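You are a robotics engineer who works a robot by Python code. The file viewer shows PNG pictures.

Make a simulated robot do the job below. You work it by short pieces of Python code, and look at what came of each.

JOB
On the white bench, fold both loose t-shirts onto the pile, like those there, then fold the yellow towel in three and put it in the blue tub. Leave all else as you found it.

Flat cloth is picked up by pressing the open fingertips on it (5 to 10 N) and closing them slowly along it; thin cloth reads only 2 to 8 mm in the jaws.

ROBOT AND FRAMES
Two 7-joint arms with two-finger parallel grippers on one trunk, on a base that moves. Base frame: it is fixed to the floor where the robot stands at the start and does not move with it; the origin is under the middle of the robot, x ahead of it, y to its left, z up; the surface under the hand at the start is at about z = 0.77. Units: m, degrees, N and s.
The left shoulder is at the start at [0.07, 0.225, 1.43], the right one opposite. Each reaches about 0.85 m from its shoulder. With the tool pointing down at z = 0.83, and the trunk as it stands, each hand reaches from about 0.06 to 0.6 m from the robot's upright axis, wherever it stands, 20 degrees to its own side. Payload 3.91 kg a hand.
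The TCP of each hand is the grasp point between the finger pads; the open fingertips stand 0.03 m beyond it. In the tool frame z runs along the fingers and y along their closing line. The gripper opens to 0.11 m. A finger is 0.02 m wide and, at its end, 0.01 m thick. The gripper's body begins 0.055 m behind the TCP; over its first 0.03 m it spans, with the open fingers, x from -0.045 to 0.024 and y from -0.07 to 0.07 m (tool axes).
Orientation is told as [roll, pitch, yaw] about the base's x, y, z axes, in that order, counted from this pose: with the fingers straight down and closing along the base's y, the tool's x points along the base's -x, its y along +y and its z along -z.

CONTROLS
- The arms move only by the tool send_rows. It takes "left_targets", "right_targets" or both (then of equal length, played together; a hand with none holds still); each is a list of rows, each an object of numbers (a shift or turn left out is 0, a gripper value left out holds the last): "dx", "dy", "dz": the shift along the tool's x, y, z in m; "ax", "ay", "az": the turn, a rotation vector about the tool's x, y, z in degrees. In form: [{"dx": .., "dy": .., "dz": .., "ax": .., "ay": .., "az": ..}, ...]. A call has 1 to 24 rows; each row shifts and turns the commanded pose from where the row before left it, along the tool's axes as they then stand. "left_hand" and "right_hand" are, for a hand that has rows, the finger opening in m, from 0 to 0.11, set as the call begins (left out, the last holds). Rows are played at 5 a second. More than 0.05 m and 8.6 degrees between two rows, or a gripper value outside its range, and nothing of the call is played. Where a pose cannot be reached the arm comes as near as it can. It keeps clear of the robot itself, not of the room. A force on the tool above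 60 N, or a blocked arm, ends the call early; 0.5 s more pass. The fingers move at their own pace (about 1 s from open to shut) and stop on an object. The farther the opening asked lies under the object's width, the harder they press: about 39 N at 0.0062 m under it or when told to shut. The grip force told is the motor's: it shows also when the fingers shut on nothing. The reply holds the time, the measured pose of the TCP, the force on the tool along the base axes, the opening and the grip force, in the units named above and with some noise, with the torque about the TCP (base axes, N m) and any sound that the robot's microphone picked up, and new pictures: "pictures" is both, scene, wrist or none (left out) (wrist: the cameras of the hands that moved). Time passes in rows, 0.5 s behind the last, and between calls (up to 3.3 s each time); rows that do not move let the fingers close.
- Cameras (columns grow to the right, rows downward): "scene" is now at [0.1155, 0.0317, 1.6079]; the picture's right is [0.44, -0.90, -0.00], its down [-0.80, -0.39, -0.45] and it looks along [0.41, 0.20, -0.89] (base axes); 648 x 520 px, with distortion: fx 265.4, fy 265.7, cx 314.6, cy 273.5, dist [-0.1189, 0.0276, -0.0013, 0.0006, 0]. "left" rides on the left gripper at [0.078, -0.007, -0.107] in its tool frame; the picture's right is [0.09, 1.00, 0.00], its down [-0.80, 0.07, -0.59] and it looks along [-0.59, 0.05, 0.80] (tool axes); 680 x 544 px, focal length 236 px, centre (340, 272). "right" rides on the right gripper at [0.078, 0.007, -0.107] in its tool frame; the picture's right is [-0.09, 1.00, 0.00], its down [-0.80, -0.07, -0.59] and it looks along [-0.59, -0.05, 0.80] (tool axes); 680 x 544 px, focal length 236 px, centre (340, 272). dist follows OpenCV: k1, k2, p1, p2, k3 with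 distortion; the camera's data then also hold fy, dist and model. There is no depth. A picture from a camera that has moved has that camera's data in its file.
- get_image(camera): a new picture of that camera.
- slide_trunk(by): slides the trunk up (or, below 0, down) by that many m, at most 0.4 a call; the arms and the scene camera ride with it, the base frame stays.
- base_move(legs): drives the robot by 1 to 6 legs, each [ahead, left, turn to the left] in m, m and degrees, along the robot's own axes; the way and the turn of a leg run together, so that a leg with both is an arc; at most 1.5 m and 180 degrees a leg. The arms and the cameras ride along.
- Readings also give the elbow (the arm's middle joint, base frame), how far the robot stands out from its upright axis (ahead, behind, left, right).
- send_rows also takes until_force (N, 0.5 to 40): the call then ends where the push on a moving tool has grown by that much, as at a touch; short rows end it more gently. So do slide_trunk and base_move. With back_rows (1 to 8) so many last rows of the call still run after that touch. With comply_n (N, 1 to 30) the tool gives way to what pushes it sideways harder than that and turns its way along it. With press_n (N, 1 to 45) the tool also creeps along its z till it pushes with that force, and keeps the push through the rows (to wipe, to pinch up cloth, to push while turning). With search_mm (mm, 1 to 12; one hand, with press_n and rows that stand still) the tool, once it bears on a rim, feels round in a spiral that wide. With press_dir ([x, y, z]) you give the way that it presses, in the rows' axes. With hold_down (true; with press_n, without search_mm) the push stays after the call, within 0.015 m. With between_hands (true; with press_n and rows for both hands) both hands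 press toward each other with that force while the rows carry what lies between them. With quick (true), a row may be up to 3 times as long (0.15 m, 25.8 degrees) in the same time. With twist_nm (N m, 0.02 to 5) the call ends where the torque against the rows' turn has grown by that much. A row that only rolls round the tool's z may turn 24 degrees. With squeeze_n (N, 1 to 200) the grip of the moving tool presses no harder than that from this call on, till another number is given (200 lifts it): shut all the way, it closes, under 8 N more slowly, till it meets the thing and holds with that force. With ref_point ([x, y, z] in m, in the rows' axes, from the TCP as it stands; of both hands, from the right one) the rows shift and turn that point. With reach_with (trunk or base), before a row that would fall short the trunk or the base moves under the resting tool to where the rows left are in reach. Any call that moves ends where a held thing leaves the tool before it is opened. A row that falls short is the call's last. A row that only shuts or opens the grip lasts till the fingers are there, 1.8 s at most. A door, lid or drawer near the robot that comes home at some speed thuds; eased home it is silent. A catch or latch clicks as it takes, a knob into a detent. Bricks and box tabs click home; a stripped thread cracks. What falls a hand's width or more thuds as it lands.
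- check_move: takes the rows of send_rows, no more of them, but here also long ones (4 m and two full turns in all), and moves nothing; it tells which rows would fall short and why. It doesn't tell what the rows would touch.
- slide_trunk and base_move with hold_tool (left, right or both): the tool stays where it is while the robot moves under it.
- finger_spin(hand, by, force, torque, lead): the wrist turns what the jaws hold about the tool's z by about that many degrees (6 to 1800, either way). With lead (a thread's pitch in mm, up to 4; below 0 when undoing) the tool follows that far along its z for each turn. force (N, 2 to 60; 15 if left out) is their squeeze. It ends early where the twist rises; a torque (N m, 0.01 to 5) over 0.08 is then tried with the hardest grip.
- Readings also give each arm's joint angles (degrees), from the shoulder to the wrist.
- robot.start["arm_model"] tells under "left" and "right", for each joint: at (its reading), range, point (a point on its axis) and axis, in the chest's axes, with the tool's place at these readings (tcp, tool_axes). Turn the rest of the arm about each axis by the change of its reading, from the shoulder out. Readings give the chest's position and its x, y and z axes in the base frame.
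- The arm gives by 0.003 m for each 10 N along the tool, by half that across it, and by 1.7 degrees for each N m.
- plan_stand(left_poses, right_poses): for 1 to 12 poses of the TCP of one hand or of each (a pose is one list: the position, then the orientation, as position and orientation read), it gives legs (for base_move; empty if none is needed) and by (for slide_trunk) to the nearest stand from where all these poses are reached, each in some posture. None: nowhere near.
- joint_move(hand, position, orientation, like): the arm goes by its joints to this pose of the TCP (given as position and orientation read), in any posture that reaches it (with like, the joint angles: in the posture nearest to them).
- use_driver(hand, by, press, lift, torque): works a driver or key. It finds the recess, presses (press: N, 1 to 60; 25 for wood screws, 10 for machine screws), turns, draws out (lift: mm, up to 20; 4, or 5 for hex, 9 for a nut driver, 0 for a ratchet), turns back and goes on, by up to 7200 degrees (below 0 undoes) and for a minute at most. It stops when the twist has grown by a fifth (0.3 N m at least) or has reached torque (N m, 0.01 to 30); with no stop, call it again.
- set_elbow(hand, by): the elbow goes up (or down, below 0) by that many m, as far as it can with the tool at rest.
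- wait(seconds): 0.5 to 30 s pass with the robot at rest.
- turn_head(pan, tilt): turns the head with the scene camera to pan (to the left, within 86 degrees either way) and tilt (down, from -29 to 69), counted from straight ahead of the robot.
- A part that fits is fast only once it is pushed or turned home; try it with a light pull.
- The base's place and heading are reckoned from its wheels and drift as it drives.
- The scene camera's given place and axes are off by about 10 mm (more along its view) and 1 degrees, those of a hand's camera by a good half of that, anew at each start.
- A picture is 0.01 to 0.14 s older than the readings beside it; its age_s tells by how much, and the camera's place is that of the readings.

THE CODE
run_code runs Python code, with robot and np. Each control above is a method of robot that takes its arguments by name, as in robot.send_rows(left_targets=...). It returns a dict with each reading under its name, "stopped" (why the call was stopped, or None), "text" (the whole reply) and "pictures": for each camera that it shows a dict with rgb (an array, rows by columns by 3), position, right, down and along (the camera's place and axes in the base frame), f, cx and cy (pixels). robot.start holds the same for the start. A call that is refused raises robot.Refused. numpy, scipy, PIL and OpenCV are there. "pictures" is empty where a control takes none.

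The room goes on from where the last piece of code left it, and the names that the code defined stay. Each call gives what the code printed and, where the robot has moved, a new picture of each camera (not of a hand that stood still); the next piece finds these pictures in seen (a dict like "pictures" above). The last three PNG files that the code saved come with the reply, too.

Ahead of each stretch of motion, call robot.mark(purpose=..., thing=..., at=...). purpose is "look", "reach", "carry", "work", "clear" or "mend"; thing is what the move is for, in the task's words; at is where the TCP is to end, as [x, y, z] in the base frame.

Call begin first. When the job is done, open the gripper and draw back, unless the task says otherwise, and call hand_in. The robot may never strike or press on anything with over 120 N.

Request:
begin()

```text
The code runs in /workdir/runs/start0.
t: 0.0
left_position: [0.2387, 0.1942, 1.0155]
left_orientation: [-0.1, 0.0, 0.0]
left_wrist_force: [0.0, 0.0, 0.0]
left_torque: [0.0, 0.0, 0.0]
left_finger_gap: 0.11
left_finger_force: 0.0
left_joint angles: [-39.1, 18.4, -17.8, 137.2, 26.9, -95.1, -1.5]
left_elbow: [-0.096, 0.314, 1.196]
right_position: [0.3694, -0.0682, 1.0365]
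right_orientation: [-0.1, 0.0, 0.0]
right_wrist_force: [0.0, 0.0, 0.0]
right_torque: [0.0, 0.0, 0.0]
right_finger_gap: 0.11
right_finger_force: 0.0
right_joint angles: [-4.3, 4.4, -29.6, 114.7, 4.9, -108.8, 25.1]
right_elbow: [0.065, -0.238, 1.13]
trunk travel left (down, up): [-0.925, 0.015]
robot x, y, heading: [0.0007, -0.0021, -0.0]
stands out: [0.42, 0.26, 0.38, 0.31]
chest position: [0.0022, 0.0008, 1.4302]
chest axes: [[1.0, 0.0, -0.0015], [0.0, 1.0, -0.0006], [0.0015, 0.0006, 1.0]]
head pan, tilt: [26.0, 62.9]
at 0 s; pictures: scene, right, left
```

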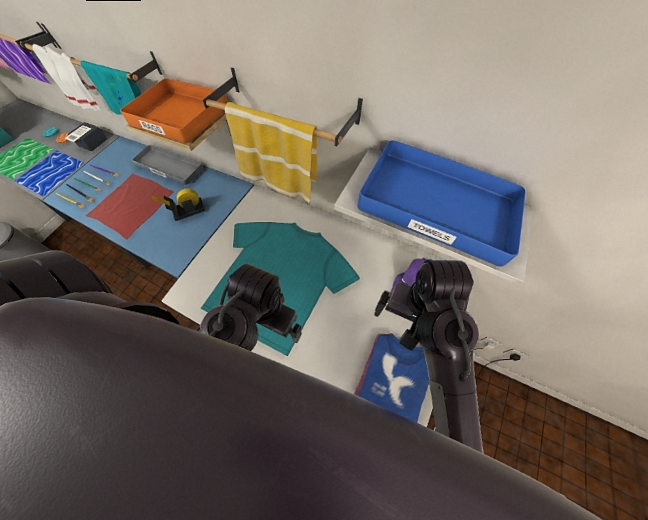

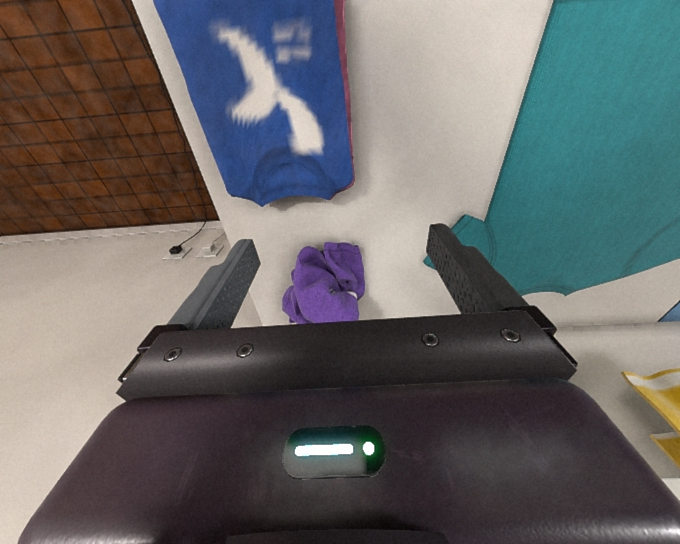

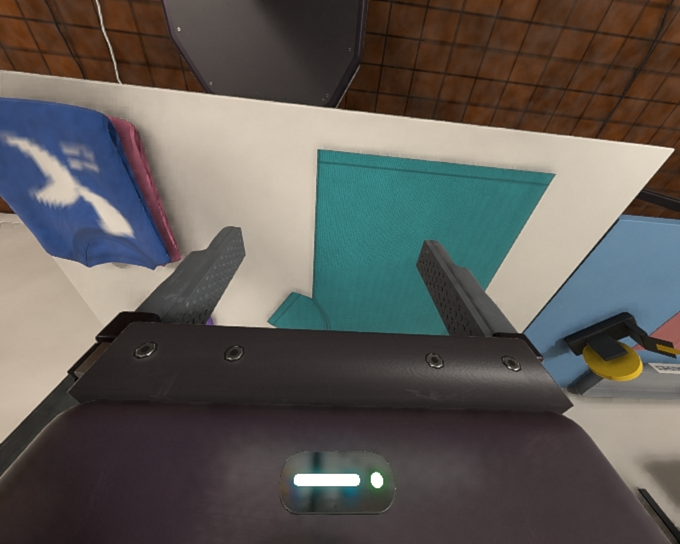

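```python
import numpy as np, cv2, json
from PIL import Image
print(robot.start.keys())
for k,v in robot.start['pictures'].items():
    print(k,{a:(b if a!='rgb' else b.shape) for a,b in v.items()})
print(robot.start['arm_model'])
print([m for m in dir(robot) if not m.startswith('_')])
p=robot.start['pictures']['scene']
Image.fromarray(p['rgb']).resize((1944,1560),Image.LANCZOS).save('s0.png')
```

```text
dict_keys(['stopped', 'text', 't', 'left_position', 'left_orientation', 'left_wrist_force', 'left_torque', 'left_finger_gap', 'left_finger_force', 'left_joint angles', 'left_elbow', 'right_position', 'right_orientation', 'right_wrist_force', 'right_torque', 'right_finger_gap', 'right_finger_force', 'right_joint angles', 'right_elbow', 'trunk travel left (down, up)', 'robot x, y, heading', 'stands out', 'chest position', 'chest axes', 'head pan, tilt', 'pictures', 'arm_model'])
scene {'position': array([0.1155, 0.0317, 1.6079]), 'right': array([ 4.379e-01, -8.990e-01, -2.000e-04]), 'down': array([-0.8009, -0.3901, -0.4543]), 'along': array([ 0.4084,  0.1991, -0.8908]), 'f': 265.4, 'cx': 314.6, 'cy': 273.5, 'fy': 265.7, 'dist': array([-0.1189,  0.0276, -0.0013,  0.0006,  0.    ]), 'model': 'radial', 'age_s': 0.087, 'rgb': (520, 648, 3)}
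right {'position': array([ 0.2921, -0.0615,  1.1422]), 'right': array([8.650e-02, 9.963e-01, 2.000e-04]), 'down': array([ 0.8018, -0.0698,  0.5934]), 'along': array([ 0.5912, -0.0512, -0.8049]), 'f': 235.5, 'cx': 340.0, 'cy': 272.0, 'age_s': 0.077, 'rgb': (544, 680, 3)}
left {'position': array([0.1614, 0.1872, 1.1219]), 'right': array([-8.89e-02,  9.96e-01,  5.00e-04]), 'down': array([0.8014, 0.0713, 0.5938]), 'along': array([ 0.5915,  0.0532, -0.8045]), 'f': 235.5, 'cx': 340.0, 'cy': 272.0, 'age_s': 0.092, 'rgb': (544, 680, 3)}
{'left': {'at': [-39.15, 18.42, -17.8, 137.23, 26.9, -95.09, -1.5], 'range': [[-66.0, 170.0], [-23.0, 147.0], [-147.0, 147.0], [2.0, 144.0], [-84.0, 84.0], [-115.0, 115.0], [-172.0, 172.0]], 'point': [[0.0678, 0.1542, 0.0004], [0.0678, 0.2242, 0.0004], [0.014, 0.2527, -0.0659], [-0.0979, 0.3133, -0.234], [0.1603, 0.1911, -0.2305], [0.2349, 0.1931, -0.2236], [0.2351, 0.1931, -0.2786]], 'axis': [[0.0, -1.0, -0.0006], [0.7765, 0.0004, -0.6302], [0.5979, -0.3164, 0.7365], [-0.4269, -0.9034, -0.0415], [-0.0921, -0.0023, 0.9957], [0.0263, -0.9997, 0.0002], [-0.0034, 0.0001, 1.0]], 'slides': [False, False, False, False, False, False, False], 'tcp': [0.2356, 0.1931, -0.4136], 'tool_axes': [[-1.0, -0.0002, -0.0034], [-0.0002, 1.0, -0.0001], [0.0034, -0.0001, -1.0]]}, 'right': {'at': [-4.32, 4.39, -29.58, 114.72, 4.93, -108.81, 25.12], 'range': [[-66.0, 170.0], [-23.0, 147.0], [-147.0, 147.0], [2.0, 144.0], [-84.0, 84.0], [-115.0, 115.0], [-172.0, 172.0]], 'point': [[0.0678, -0.1558, 0.0002], [0.0678, -0.2258, 0.0002], [0.0612, -0.2326, -0.0893], [0.063, -0.2387, -0.3002], [0.3015, -0.0995, -0.2269], [0.3657, -0.0693, -0.2025], [0.3659, -0.0694, -0.2575]], 'axis': [[0.0, -1.0, -0.0006], [-0.9973, 0.0, 0.0739], [-0.0737, -0.076, -0.9944], [0.4972, -0.8672,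 0.0294], [0.2946, 0.1368, -0.9458], [0.4252, -0.9051, 0.0015], [0.003, -0.0002, -1.0]], 'slides': [False, False, False, False, False, False, False], 'tcp': [0.3663, -0.0694, -0.3925], 'tool_axes': [[-1.0, -0.0007, -0.003], [-0.0007, 1.0, -0.0002], [0.003, -0.0002, -1.0]]}}
['Refused', 'start']
at 0 s; pictures: s0.png
```

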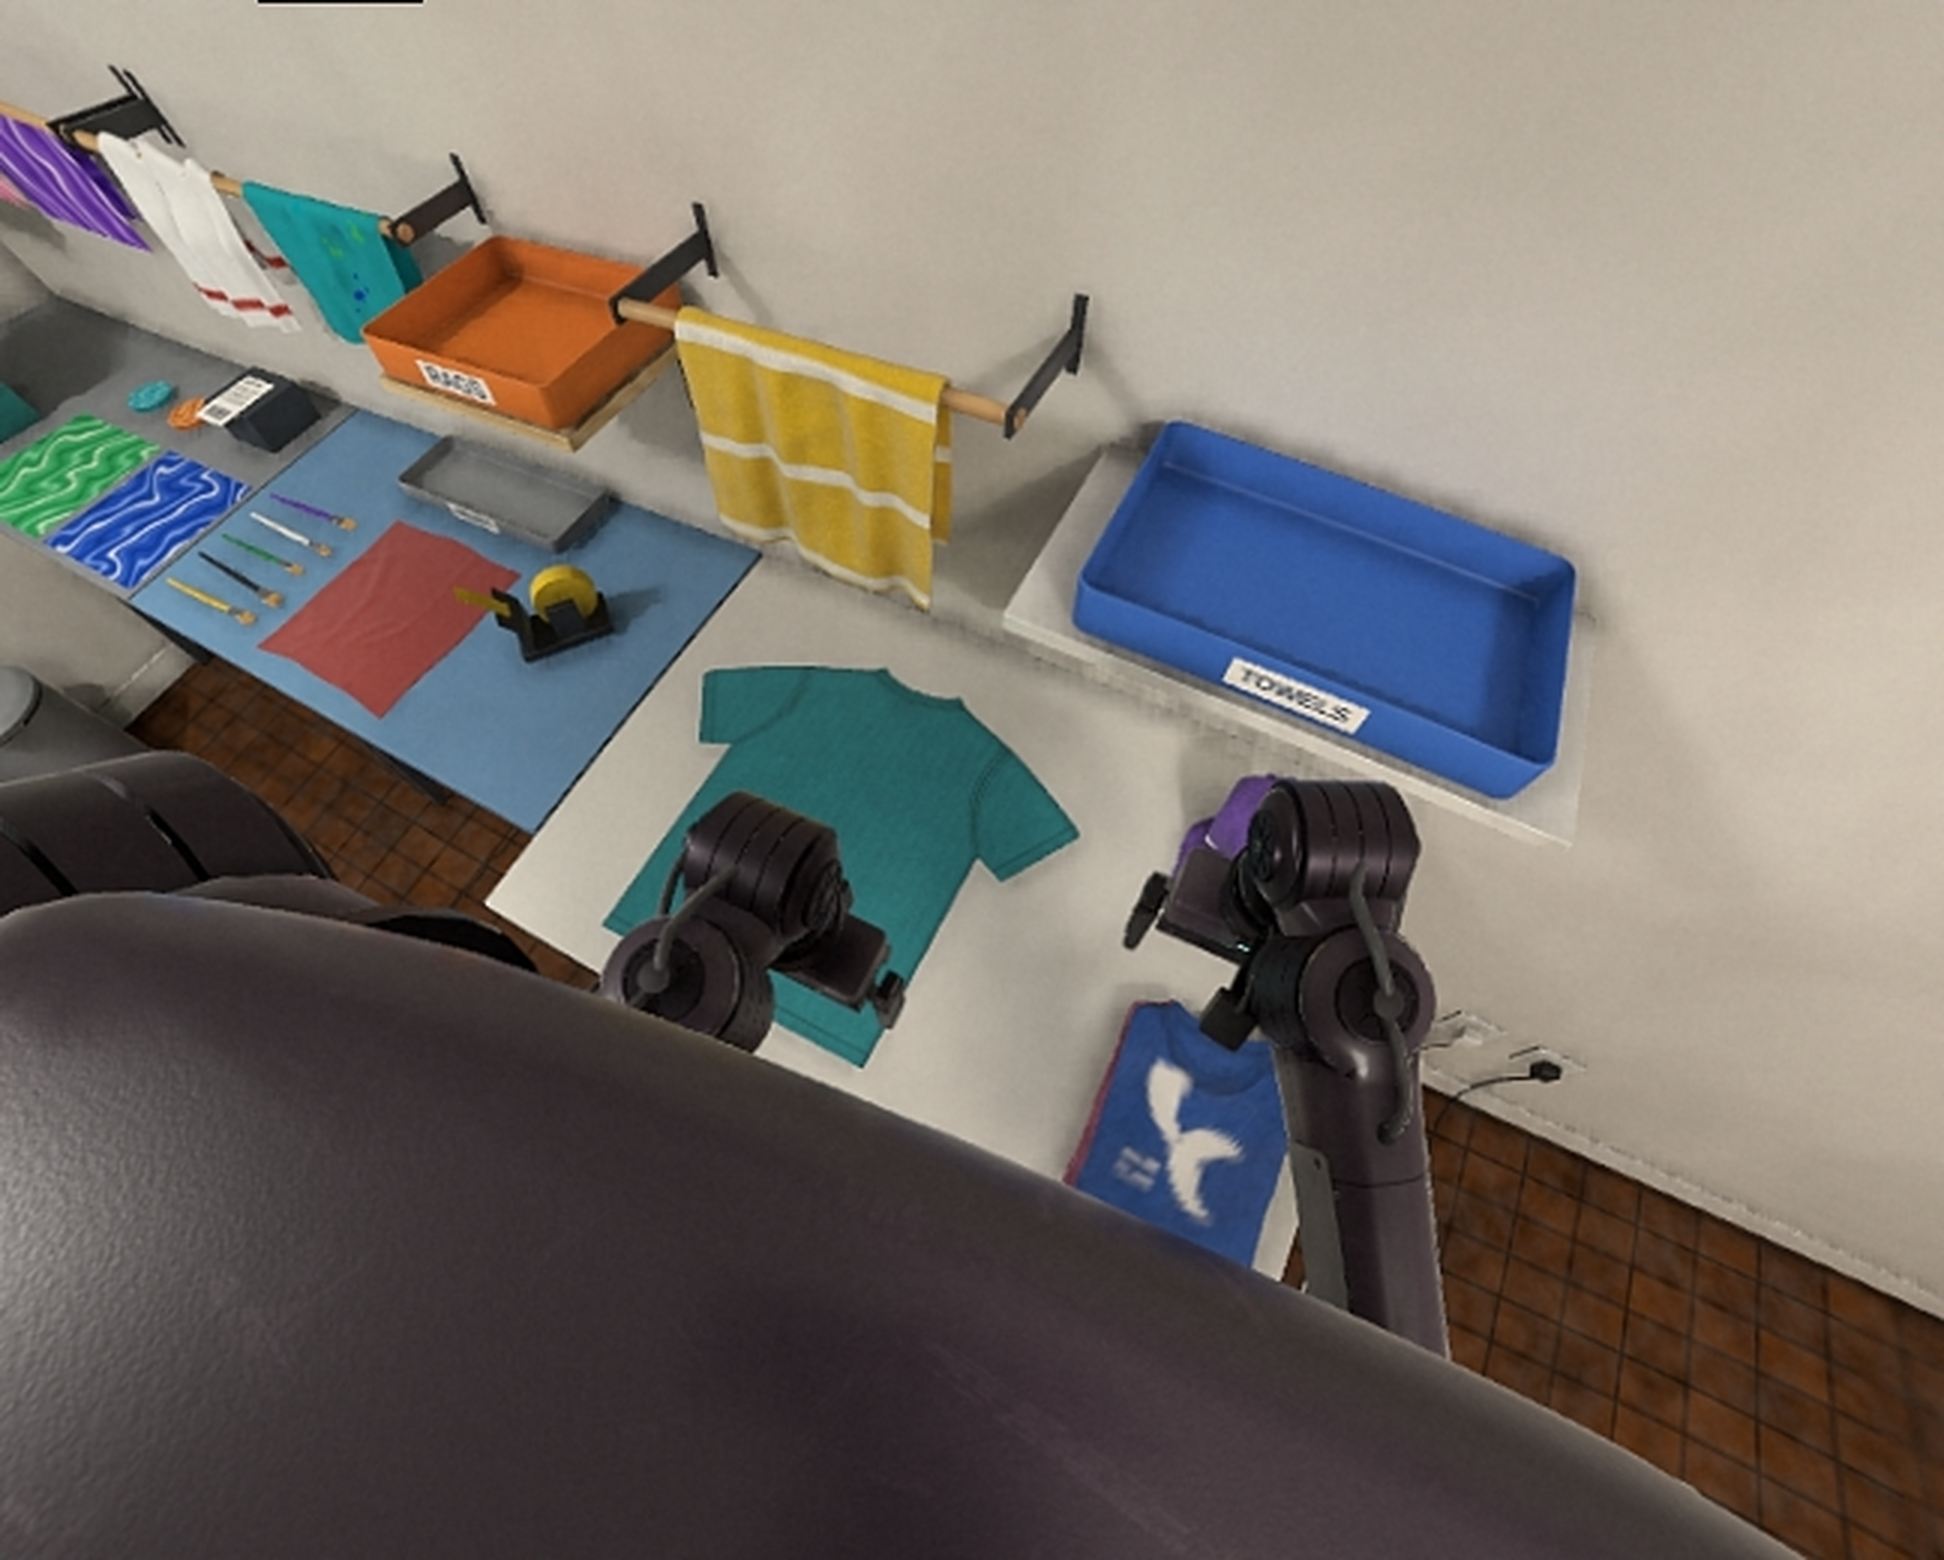

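```python
from PIL import ImageDraw
def proj(p,P):
    P=np.asarray(P,float); d=P-np.asarray(p['position'])
    x=d@np.asarray(p['right']); y=d@np.asarray(p['down']); z=d@np.asarray(p['along'])
    z=np.where(z<1e-3,np.nan,z)
    x=x/z;y=y/z
    if 'dist' in p and p.get('dist') is not None:
        k1,k2,p1,p2,k3=p['dist']; r2=x*x+y*y
        c=1+k1*r2+k2*r2**2+k3*r2**3
        x,y=x*c+2*p1*x*y+p2*(r2+2*x*x), y*c+p1*(r2+2*y*y)+2*p2*x*y
    return np.stack([p['f']*x+p['cx'],p.get('fy',p['f'])*y+p['cy']],-1)
def ray(p,u,v):
    if 'dist' in p and p.get('dist') is not None:
        K=np.array([[p['f'],0,p['cx']],[0,p.get('fy',p['f']),p['cy']],[0,0,1.]])
        q=cv2.undistortPointsIter(np.array([[[u,v]]],float),K,np.array(p['dist'],float),None,None,(3,100,1e-9))[0,0]
    else: q=[(u-p['cx'])/p['f'],(v-p['cy'])/p['f']]
    d=q[0]*np.asarray(p['right'])+q[1]*np.asarray(p['down'])+np.asarray(p['along'])
    return np.asarray(p['position']),d/np.linalg.norm(d)
def onz(p,u,v,z=0.77):
    o,d=ray(p,u,v); return o+d*(z-o[2])/d[2]
def tri(*obs):
    A=np.zeros((3,3));b=np.zeros(3);R=[]
    for p,u,v in obs:
        o,d=ray(p,u,v);M=np.eye(3)-np.outer(d,d);A+=M;b+=M@o;R.append((M,o))
    X=np.linalg.solve(A,b)
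    return X,[round(float(np.linalg.norm(M@(X-o))),4) for M,o in R]
def ortho(p,name=None,z=0.77,xr=(0.05,0.95),yr=(-0.45,0.85),s=1000,grid=0.05,pts=None):
    W=int((yr[1]-yr[0])*s);H=int((xr[1]-xr[0])*s)
    X,Y=np.meshgrid(xr[1]-np.arange(H)/s,yr[1]-np.arange(W)/s,indexing='ij')
    uv=proj(p,np.stack([X,Y,np.full_like(X,z)],-1)).astype(np.float32)
    uv=np.nan_to_num(uv,nan=-10)
    im=Image.fromarray(cv2.remap(p['rgb'],uv[...,0],uv[...,1],cv2.INTER_CUBIC))
    if grid:
        d=ImageDraw.Draw(im,'RGBA')
        for x in np.arange(np.ceil(xr[0]/grid)*grid,xr[1],grid):
            r=(xr[1]-x)*s; m=abs(x*10-round(x*10))<1e-6
            d.line([(0,r),(W,r)],fill=(255,0,0,90 if m else 35)); d.text((2,r),'%.2f'%x,fill=(255,255,0,255))
        for y in np.arange(np.ceil(yr[0]/grid)*grid,yr[1],grid):
            c=(yr[1]-y)*s; m=abs(y*10-round(y*10))<1e-6
            d.line([(c,0),(c,H)],fill=(255,0,0,90 if m else 35)); d.text((c+1,2),'%.2f'%y,fill=(255,255,0,255))
        if pts is not None:
            for q in pts:
                c=(yr[1]-q[1])*s;r=(xr[1]-q[0])*s; d.ellipse([c-4,r-4,c+4,r+4],outline=(255,0,255,255),width=2)
    if name: im.save(name)
    return im
def crop(p,box,k,name):
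    im=Image.fromarray(p['rgb']).crop(box); im=im.resize((int(im.width*k),int(im.height*k)),Image.LANCZOS); im.save(name)
S0=robot.start['pictures']
for k in S0: ortho(S0[k],'o_%s.png'%k)
```

```text
at 0 s; pictures: o_scene.png, o_right.png, o_left.png
```

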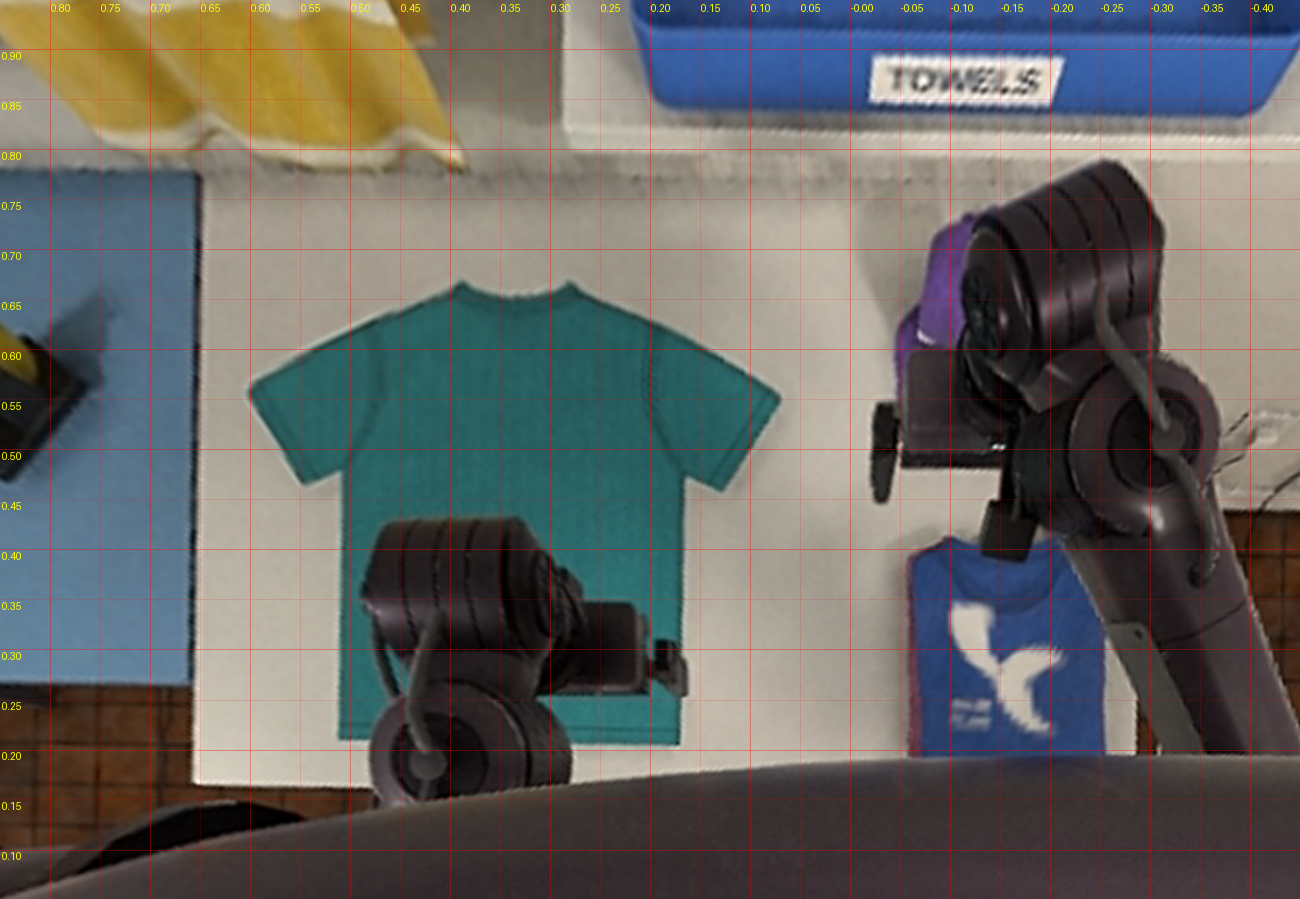

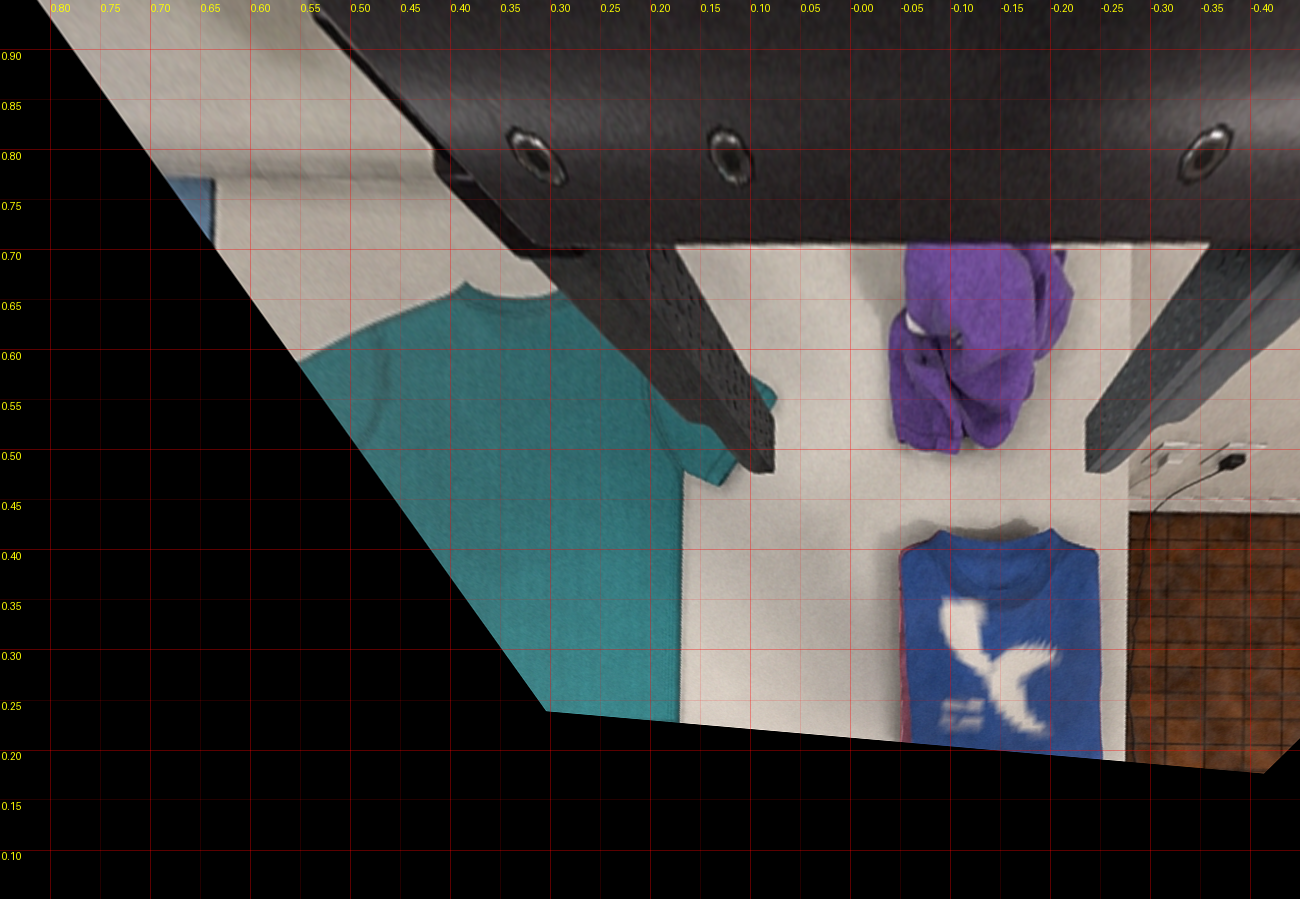

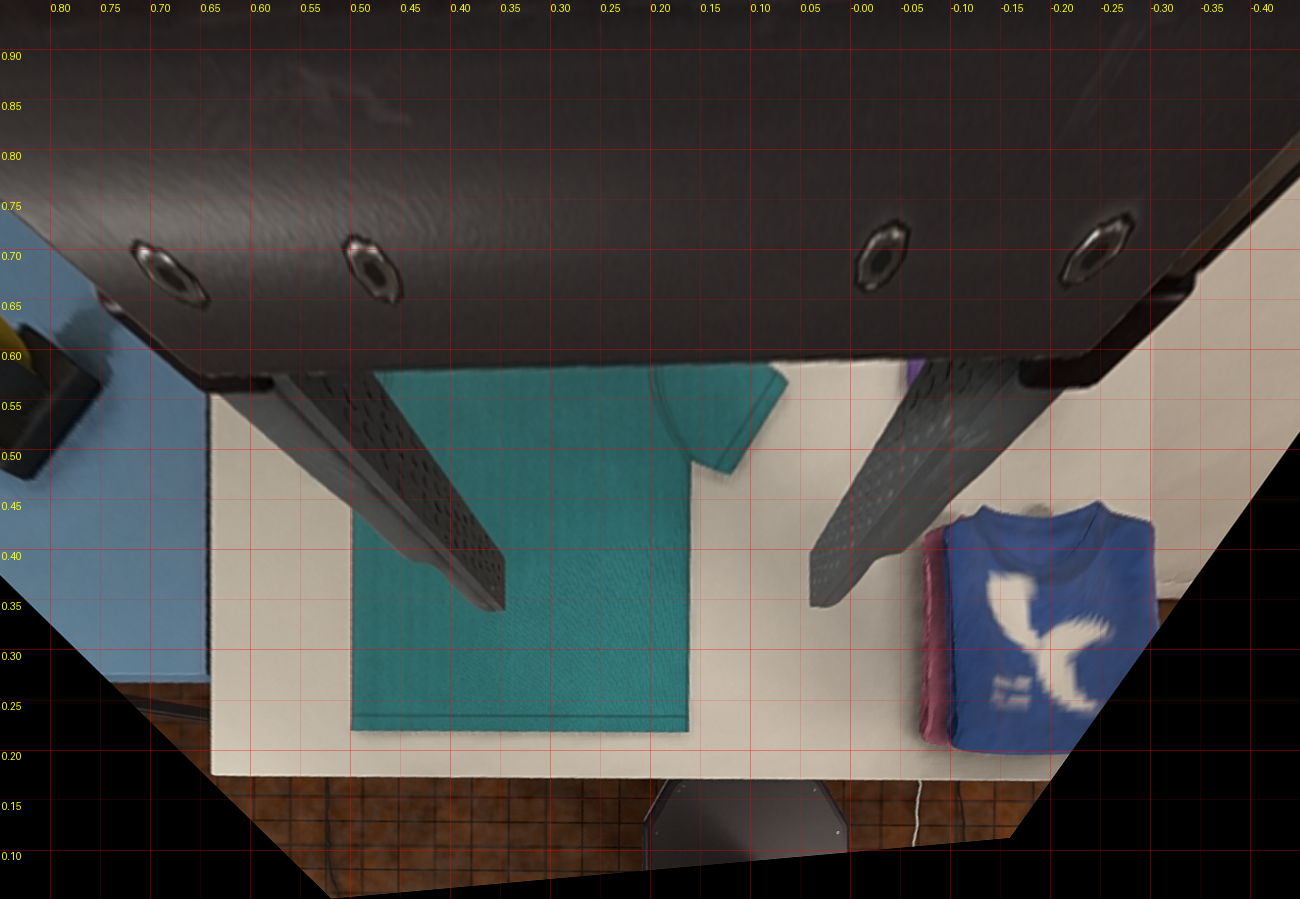

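```python
crop(S0['left'],(0,70,230,300),5,'a.png')
crop(S0['right'],(140,0,400,340),4,'b.png')
crop(S0['scene'],(190,80,420,300),5,'c.png')
L=S0['left'];R=S0['right'];C=S0['scene']
```

```text
at 0 s; pictures: a.png, b.png, c.png
```

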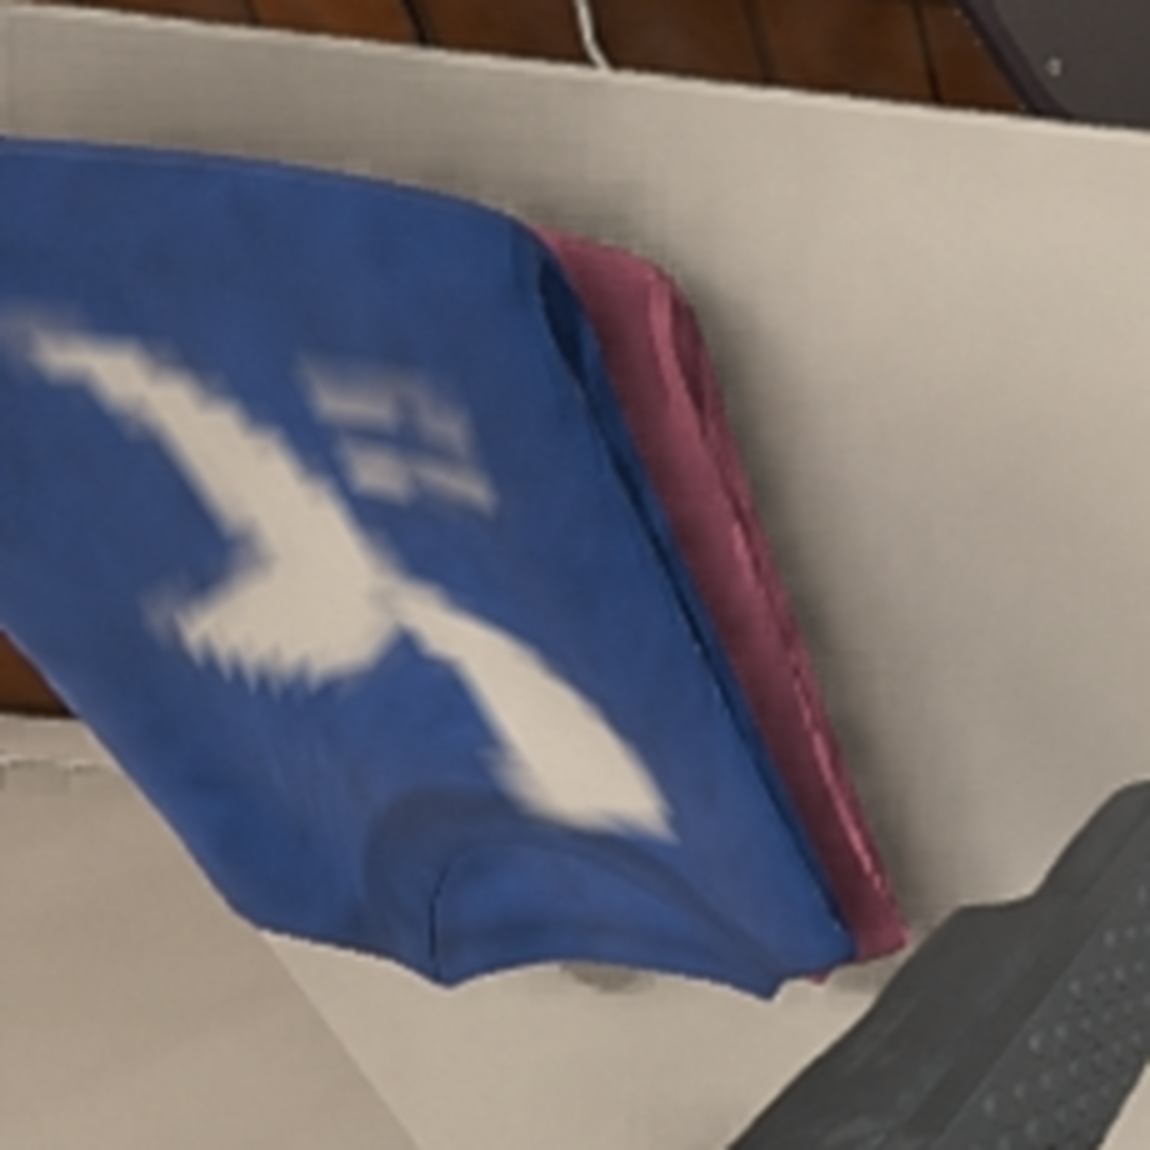

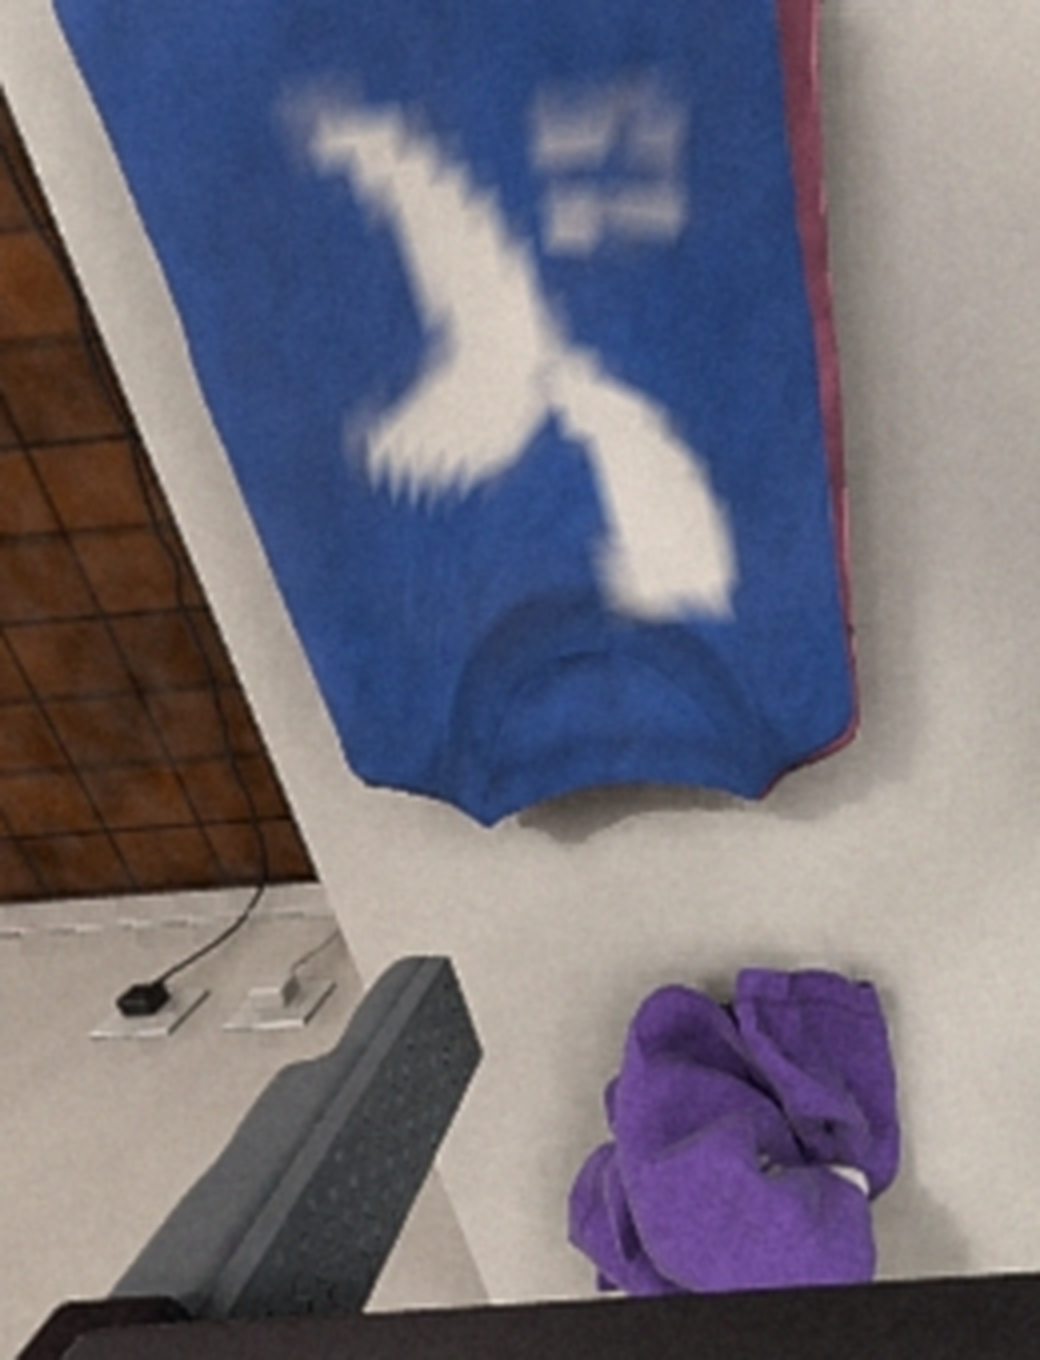

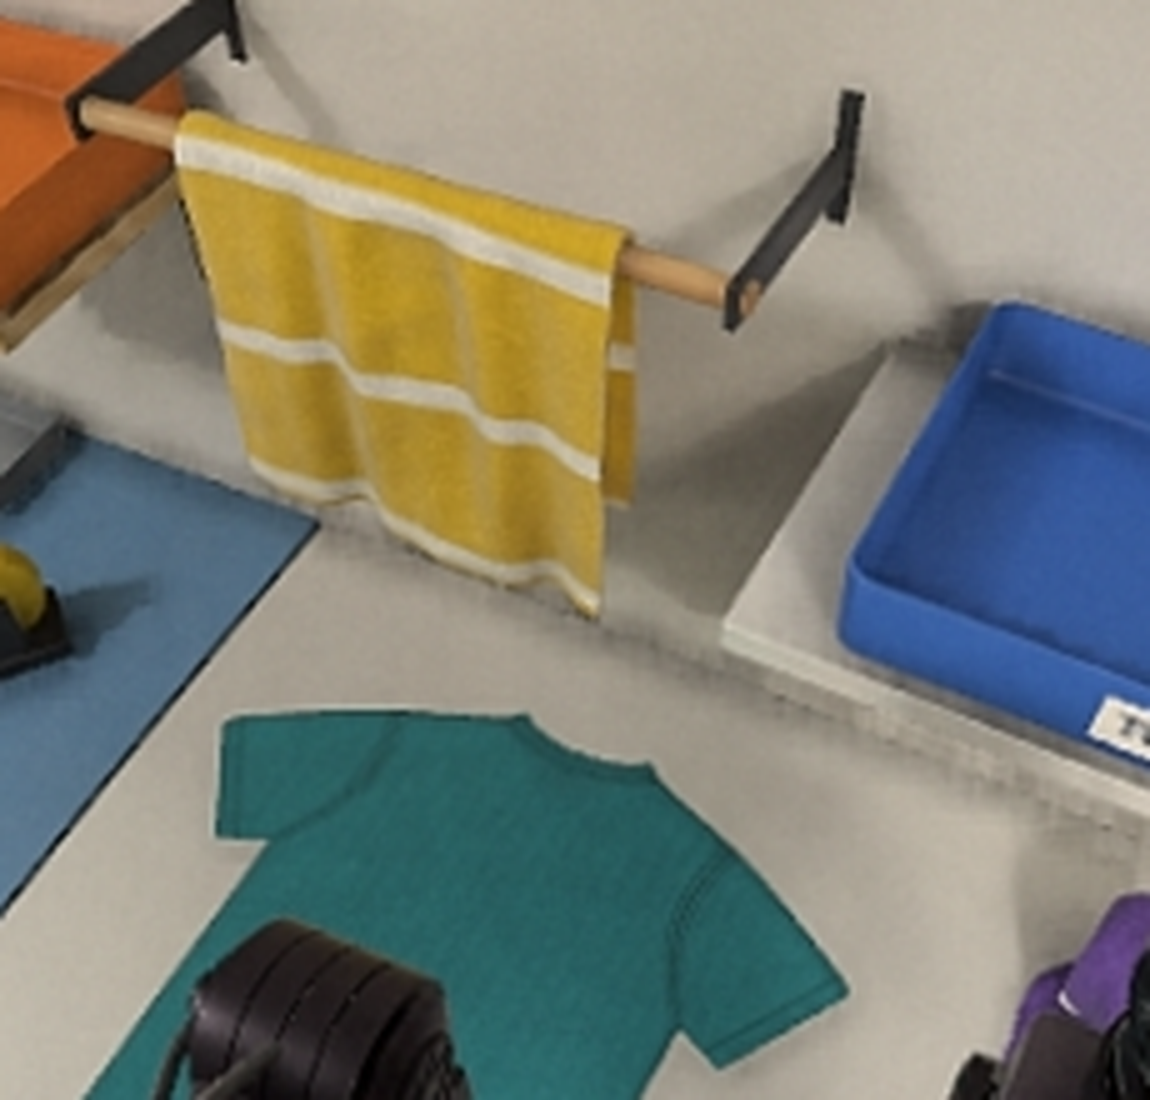

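```python
np.set_printoptions(precision=3,suppress=True)
print('pile collar',tri((L,90,267.4),(R,262.5,206.3)),tri((L,154.4,269.6),(R,330.5,200)))
print('teal armpit',tri((L,313.5,297),(R,484.5,221),(C,326.3,286)))
print('teal sleeve low',tri((L,294,292),(R,465,215),(C,334.3,293.5)))
print('teal sleeve up',tri((L,269,320),(R,423.5,262),(C,359.8,278.3)))
def onx(p,u,v,x):
    o,d=ray(p,u,v); return o+d*(x-o[0])/d[0]
sb=onx(C,1100/3,448/3,0.78);print('shelf back left',sb)
for n,(u,v) in dict(fl=(1004,617),fr=(1572,835),br=(1590,615)).items(): print(n,onz(C,u/3,v/3,sb[2]))
for n,(u,v) in dict(tub_fl_bottom=(1076,625),tub_fr_bottom=(1510,797)).items(): print(n,onz(C,u/3,v/3,sb[2]))
for zz in (0.06,0.07,0.08):
  print(zz,[onz(C,u/3,v/3,sb[2]+zz) for u,v in [(1078,585),(1170,420),(1577,565),(1552,768)]])
rb=onx(C,1078/3,335/3,0.78);print('bracket',rb, onx(C,705/3,240/3,0.78))
print([onz(C,u/3,v/3,rb[2]) for u,v in [(1018,418),(620,308),(945,392),(680,320)]])
```

```text
pile collar (array([ 0.404, -0.178,  0.825]), [0.0011, 0.0011]) (array([ 0.404, -0.084,  0.821]), [0.0, 0.0])
teal armpit (array([0.472, 0.161, 0.783]), [0.0036, 0.0016, 0.0039])
teal sleeve low (array([0.457, 0.125, 0.788]), [0.0043, 0.0015, 0.0041])
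teal sleeve up (array([0.547, 0.07 , 0.783]), [0.0027, 0.0006, 0.0031])
shelf back left [0.78  0.186 1.101]
fl [0.54  0.183 1.101]
fr [ 0.545 -0.29   1.101]
br [ 0.79  -0.289  1.101]
tub_fl_bottom [0.558 0.126 1.101]
tub_fr_bottom [ 0.556 -0.238  1.101]
0.06 [array([0.543, 0.128, 1.161]), array([0.768, 0.126, 1.161]), array([ 0.764, -0.238,  1.161]), array([ 0.543, -0.233,  1.161])]
0.07 [array([0.534, 0.126, 1.171]), array([0.753, 0.123, 1.171]), array([ 0.75 , -0.232,  1.171]), array([ 0.533, -0.227,  1.171])]
0.08 [array([0.524, 0.123, 1.181]), array([0.739, 0.121, 1.181]), array([ 0.735, -0.226,  1.181]), array([ 0.524, -0.221,  1.181])]
bracket [0.78  0.225 1.207] [0.78  0.623 1.209]
[array([0.647, 0.225, 1.207]), array([0.648, 0.627, 1.207]), array([0.652, 0.292, 1.207]), array([0.652, 0.56 , 1.207])]
at 0 s; pictures: none, as the robot has not moved
```

```python
import time
from scipy.spatial.transform import Rotation as Rot, Slerp
R0=np.diag([-1.,1,-1])
def RM(o): return Rot.from_euler('xyz',o,degrees=True).as_matrix()@R0
def EU(R): return Rot.from_matrix(R@R0.T).as_euler('xyz',degrees=True)
ST=dict(robot.start)
def upd(r,show=True):
    global LAST
    LAST=r
    for k,v in r.items():
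        if k not in('pictures','text'): ST[k]=v
    if show:
        s='t=%.1f stop=%s'%(r.get('t',0),r.get('stopped'))
        for h in('left','right'):
            s+='\n  %s p%s o%s F%s gap %.4f gf %.0f'%(h[0],np.round(ST[h+'_position'],3),np.round(ST[h+'_orientation'],0),np.round(ST[h+'_wrist_force'],1),ST[h+'_finger_gap'],ST[h+'_finger_force'])
        known=('t:','left_','right_','trunk','robot x','stands','chest','head','at ')
        ex=[l for l in r['text'].split('\n') if not l.startswith(known)]
        print(s+('\n  '+' | '.join(ex) if ex else ''))
    return r
def cur(h): return np.array(ST[h+'_position'],float),RM(ST[h+'_orientation'])
def rows_from(start,poses):
    p,R=start;out=[]
    for q,Q in poses:
        d=R.T@(np.asarray(q)-p);a=Rot.from_matrix(R.T@Q).as_rotvec(degrees=True)
        out.append(dict(dx=float(d[0]),dy=float(d[1]),dz=float(d[2]),ax=float(a[0]),ay=float(a[1]),az=float(a[2])));p,R=np.asarray(q,float),Q
    return out
def asR(o): 
    o=np.asarray(o,float); return o if o.shape==(3,3) else RM(o)
def path(start,wps,n,ease=True):
    # smooth path through waypoints, n samples
    from scipy.interpolate import PchipInterpolator
    P=[start[0]]+[np.asarray(w[0],float) for w in wps];Rs=[start[1]]+[asR(w[1]) for w in wps]
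    d=[max(np.linalg.norm(P[i+1]-P[i]),Rot.from_matrix(Rs[i].T@Rs[i+1]).magnitude()*0.33,1e-4) for i in range(len(P)-1)]
    t=np.r_[0,np.cumsum(d)];t/=t[-1]
    u=np.arange(1,n+1)/n
    if ease: u=0.6*u+0.4*(1-np.cos(np.pi*u))/2
    u=np.clip(u,0,1)
    f=PchipInterpolator(t,np.array(P));s=Slerp(t,Rot.from_matrix(np.array(Rs)))
    return [(f(x),s(x).as_matrix()) for x in u]
def okrows(rows,lim=0.045,al=8.2):
    return all(np.linalg.norm([r['dx'],r['dy'],r['dz']])<=lim and np.linalg.norm([r['ax'],r['ay'],r['az']])<=al for r in rows)
def plan(left=None,right=None,step=0.04,n=None,ease=True):
    hs={h:w for h,w in(('left',left),('right',right)) if w is not None}
    m=n or 1
    while True:
        out={h:rows_from(cur(h),path(cur(h),w,m,ease)) for h,w in hs.items()}
        if all(okrows(r,step) for r in out.values()): return out
        m+=1
def play(out,lh=None,rh=None,**kw):
    N=len(next(iter(out.values())));k=int(np.ceil(N/24));b=np.linspace(0,N,k+1).astype(int)
    for i in range(k):
        a={h+'_targets':r[b[i]:b[i+1]] for h,r in out.items()}
        if lh is not None and 'left' in out:a['left_hand']=lh
        if rh is not None and 'right' in out:a['right_hand']=rh
        r=upd(robot.send_rows(**a,**kw),show=(i==k-1))
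        if r['stopped']: 
            if i<k-1: upd(r)
            break
    return r
def go(left=None,right=None,lh=None,rh=None,step=0.04,n=None,ease=True,**kw):
    return play(plan(left,right,step,n,ease),lh,rh,**kw)
def chk(left=None,right=None):
    a={}
    for h,w in(('left',left),('right',right)):
        if w is not None:a[h+'_targets']=rows_from(cur(h),[(np.array(p,float),asR(o)) for p,o in w])
    r=robot.check_move(**a);print(r['text']);return r
def ony(p,u,v,y):
    o,d=ray(p,u,v); return o+d*(y-o[1])/d[1]
print('towel corner',ony(C,930/3,605/3,0.292),onx(C,930/3,605/3,0.635),onx(C,722/3,520/3,0.635),ony(C,948/3,542/3,0.292))
r=robot.plan_stand(left_poses=[[0.54,0.56,0.80,0,-25,0],[0.54,0.29,0.81,0,-25,0],[0.23,0.18,0.8,0,0,0],[0.23,0.32,0.8,0,0,0]],right_poses=[[0.23,0.49,0.8,0,0,0],[0.23,0.35,0.8,0,0,0],[0.54,0.11,0.80,0,-25,0],[0.54,0.38,0.81,0,-25,0]])
print(r['text'])
```

```text
towel corner [0.617 0.292 0.986] [0.635 0.301 0.964] [0.635 0.564 0.981] [0.659 0.292 1.036]
legs: [[0.15, 0.3, 0.0], [0.0, 0.0, 15.0]]
by: -0.1
at 0 s; pictures: scene
```

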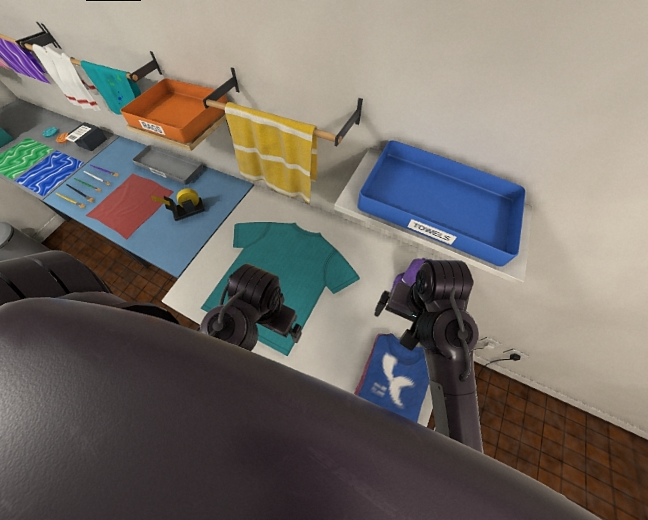

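```python
AM=robot.start['arm_model']
def fk(h,q):
    m=AM[h];T=np.eye(4);pts=[]
    for i in range(7):
        a=np.array(m['axis'][i]);a=a/np.linalg.norm(a);p=np.array(m['point'][i])
        pts.append(T[:3,:3]@p+T[:3,3])
        Rr=Rot.from_rotvec(a*np.radians(q[i]-m['at'][i])).as_matrix()
        A=np.eye(4);A[:3,:3]=Rr;A[:3,3]=p-Rr@p;T=T@A
    return T[:3,:3]@np.array(m['tcp'])+T[:3,3],T[:3,:3]@np.array(m['tool_axes']).T,np.array(pts)
from scipy.optimize import least_squares
def ik(h,p,R,chest,q0=None,w=0.0003):
    m=AM[h];lo,hi=np.array(m['range']).T;q0=np.array(m['at'] if q0 is None else q0,float)
    q0=np.clip(q0,lo+2.1,hi-2.1)
    tp=np.asarray(p)-np.asarray(chest)
    def f(q):
        a,B,_=fk(h,q);return np.r_[a-tp,0.3*Rot.from_matrix(B.T@R).as_rotvec(),w*np.radians(q-q0)]
    s=least_squares(f,q0,bounds=(lo+2,hi-2));a,B,pts=fk(h,s.x)
    return s.x,np.linalg.norm(s.fun[:6]),pts+chest
for h in('left','right'):
    a,B,pts=fk(h,ST[h+'_joint angles']);print(a+ST['chest position'],EU(B))
def off(w,b): return [(np.array(p)-b,o) for p,o in w]
for b in([0,0.3,-0.1],[-0.06,0.34,-0.15]):
    b=np.array(b);print('stand',b)
    Lw=[([0.54,0.56,0.80],[0,-25,0]),([0.54,0.43,0.92],[0,-25,0]),([0.54,0.29,0.81],[0,-25,0])]
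    Rw=[([0.23,0.49,0.80],[0,0,0]),([0.23,0.43,0.87],[0,0,0]),([0.23,0.35,0.81],[0,0,0])]
    chk(off(Lw,b),off(Rw,b))
    for h,W in(('left',Lw),('right',Rw)):
        for p,o in W:
            q,e,pts=ik(h,p,RM(o),np.array([0,0,1.43])+b);print(h,q.round(0),round(e,4),'elbow',pts[3],'wrist',pts[4])
```

```text
[0.238 0.194 1.017] [-0.009 -0.208  0.025]
[ 0.369 -0.069  1.038] [-0.035 -0.186  0.109]
stand [ 0.   0.3 -0.1]
right hand would fall short: row 1, 2 (row 1: the arm would meet the robot's body; short by 0.046 m and 0.0 degrees; another posture of the arm reaches the last pose; with reach_with the robot looks for a place from which the rows are in reach)
left [  3.  -0.   7.  80.  -4. -59.  -2.] 0.0 elbow [0.106 0.526 1.032] wrist [0.385 0.557 0.98 ]
left [  7.   2. -20.  97.  21. -78.  -0.] 0.0 elbow [0.122 0.529 1.035] wrist [0.387 0.43  1.075]
left [ 15.  -9. -35.  65.  27. -59.  10.] 0.0 elbow [0.159 0.464 1.05 ] wrist [0.386 0.301 0.991]
right [  3. -14. -70.  70.  19. -84.  51.] 0.0 elbow [0.09  0.166 1.045] wrist [0.183 0.432 0.998]
right [  3.  -2. -69.  95.  14. -98.  56.] 0.0 elbow [0.088 0.101 1.031] wrist [0.188 0.369 1.05 ]
right [ -6.   9. -62.  99.  16. -88.  47.] 0.0 elbow [0.048 0.043 1.032] wrist [0.179 0.295 1.003]
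stand [-0.06  0.34 -0.15]
right hand would fall short: row 1 (row 1: the arm would meet the robot's body; short by 0.017 m and 0.0 degrees; another posture of the arm reaches the last pose; with reach_with the robot looks for a place from which the rows are in reach)
left [ 14.  -2.   0.  76.   3. -65.  -4.] 0.0 elbow [0.1   0.556 0.994] wrist [0.385 0.555 0.973]
left [ 21.  -1. -24.  86.  21. -83.   3.] 0.0 elbow [0.135 0.55  1.008] wrist [0.388 0.434 1.069]
left [ 29. -16. -34.  52.  23. -62.  15.] 0.0 elbow [0.16  0.472 1.038] wrist [0.387 0.307 0.987]
right [  6.  -9. -62.  82.  14. -93.  48.] 0.0 elbow [0.047 0.181 0.99 ] wrist [0.18  0.434 0.986]
right [   3.   -1.  -58.  103.    9. -106.   50.] 0.0 elbow [0.036 0.137 0.982] wrist [0.183 0.375 1.039]
right [ -6.   9. -49. 107.   9. -96.  41.] 0.0 elbow [-0.011  0.084  0.982] wrist [0.173 0.301 0.992]
at 0 s; pictures: scene
```

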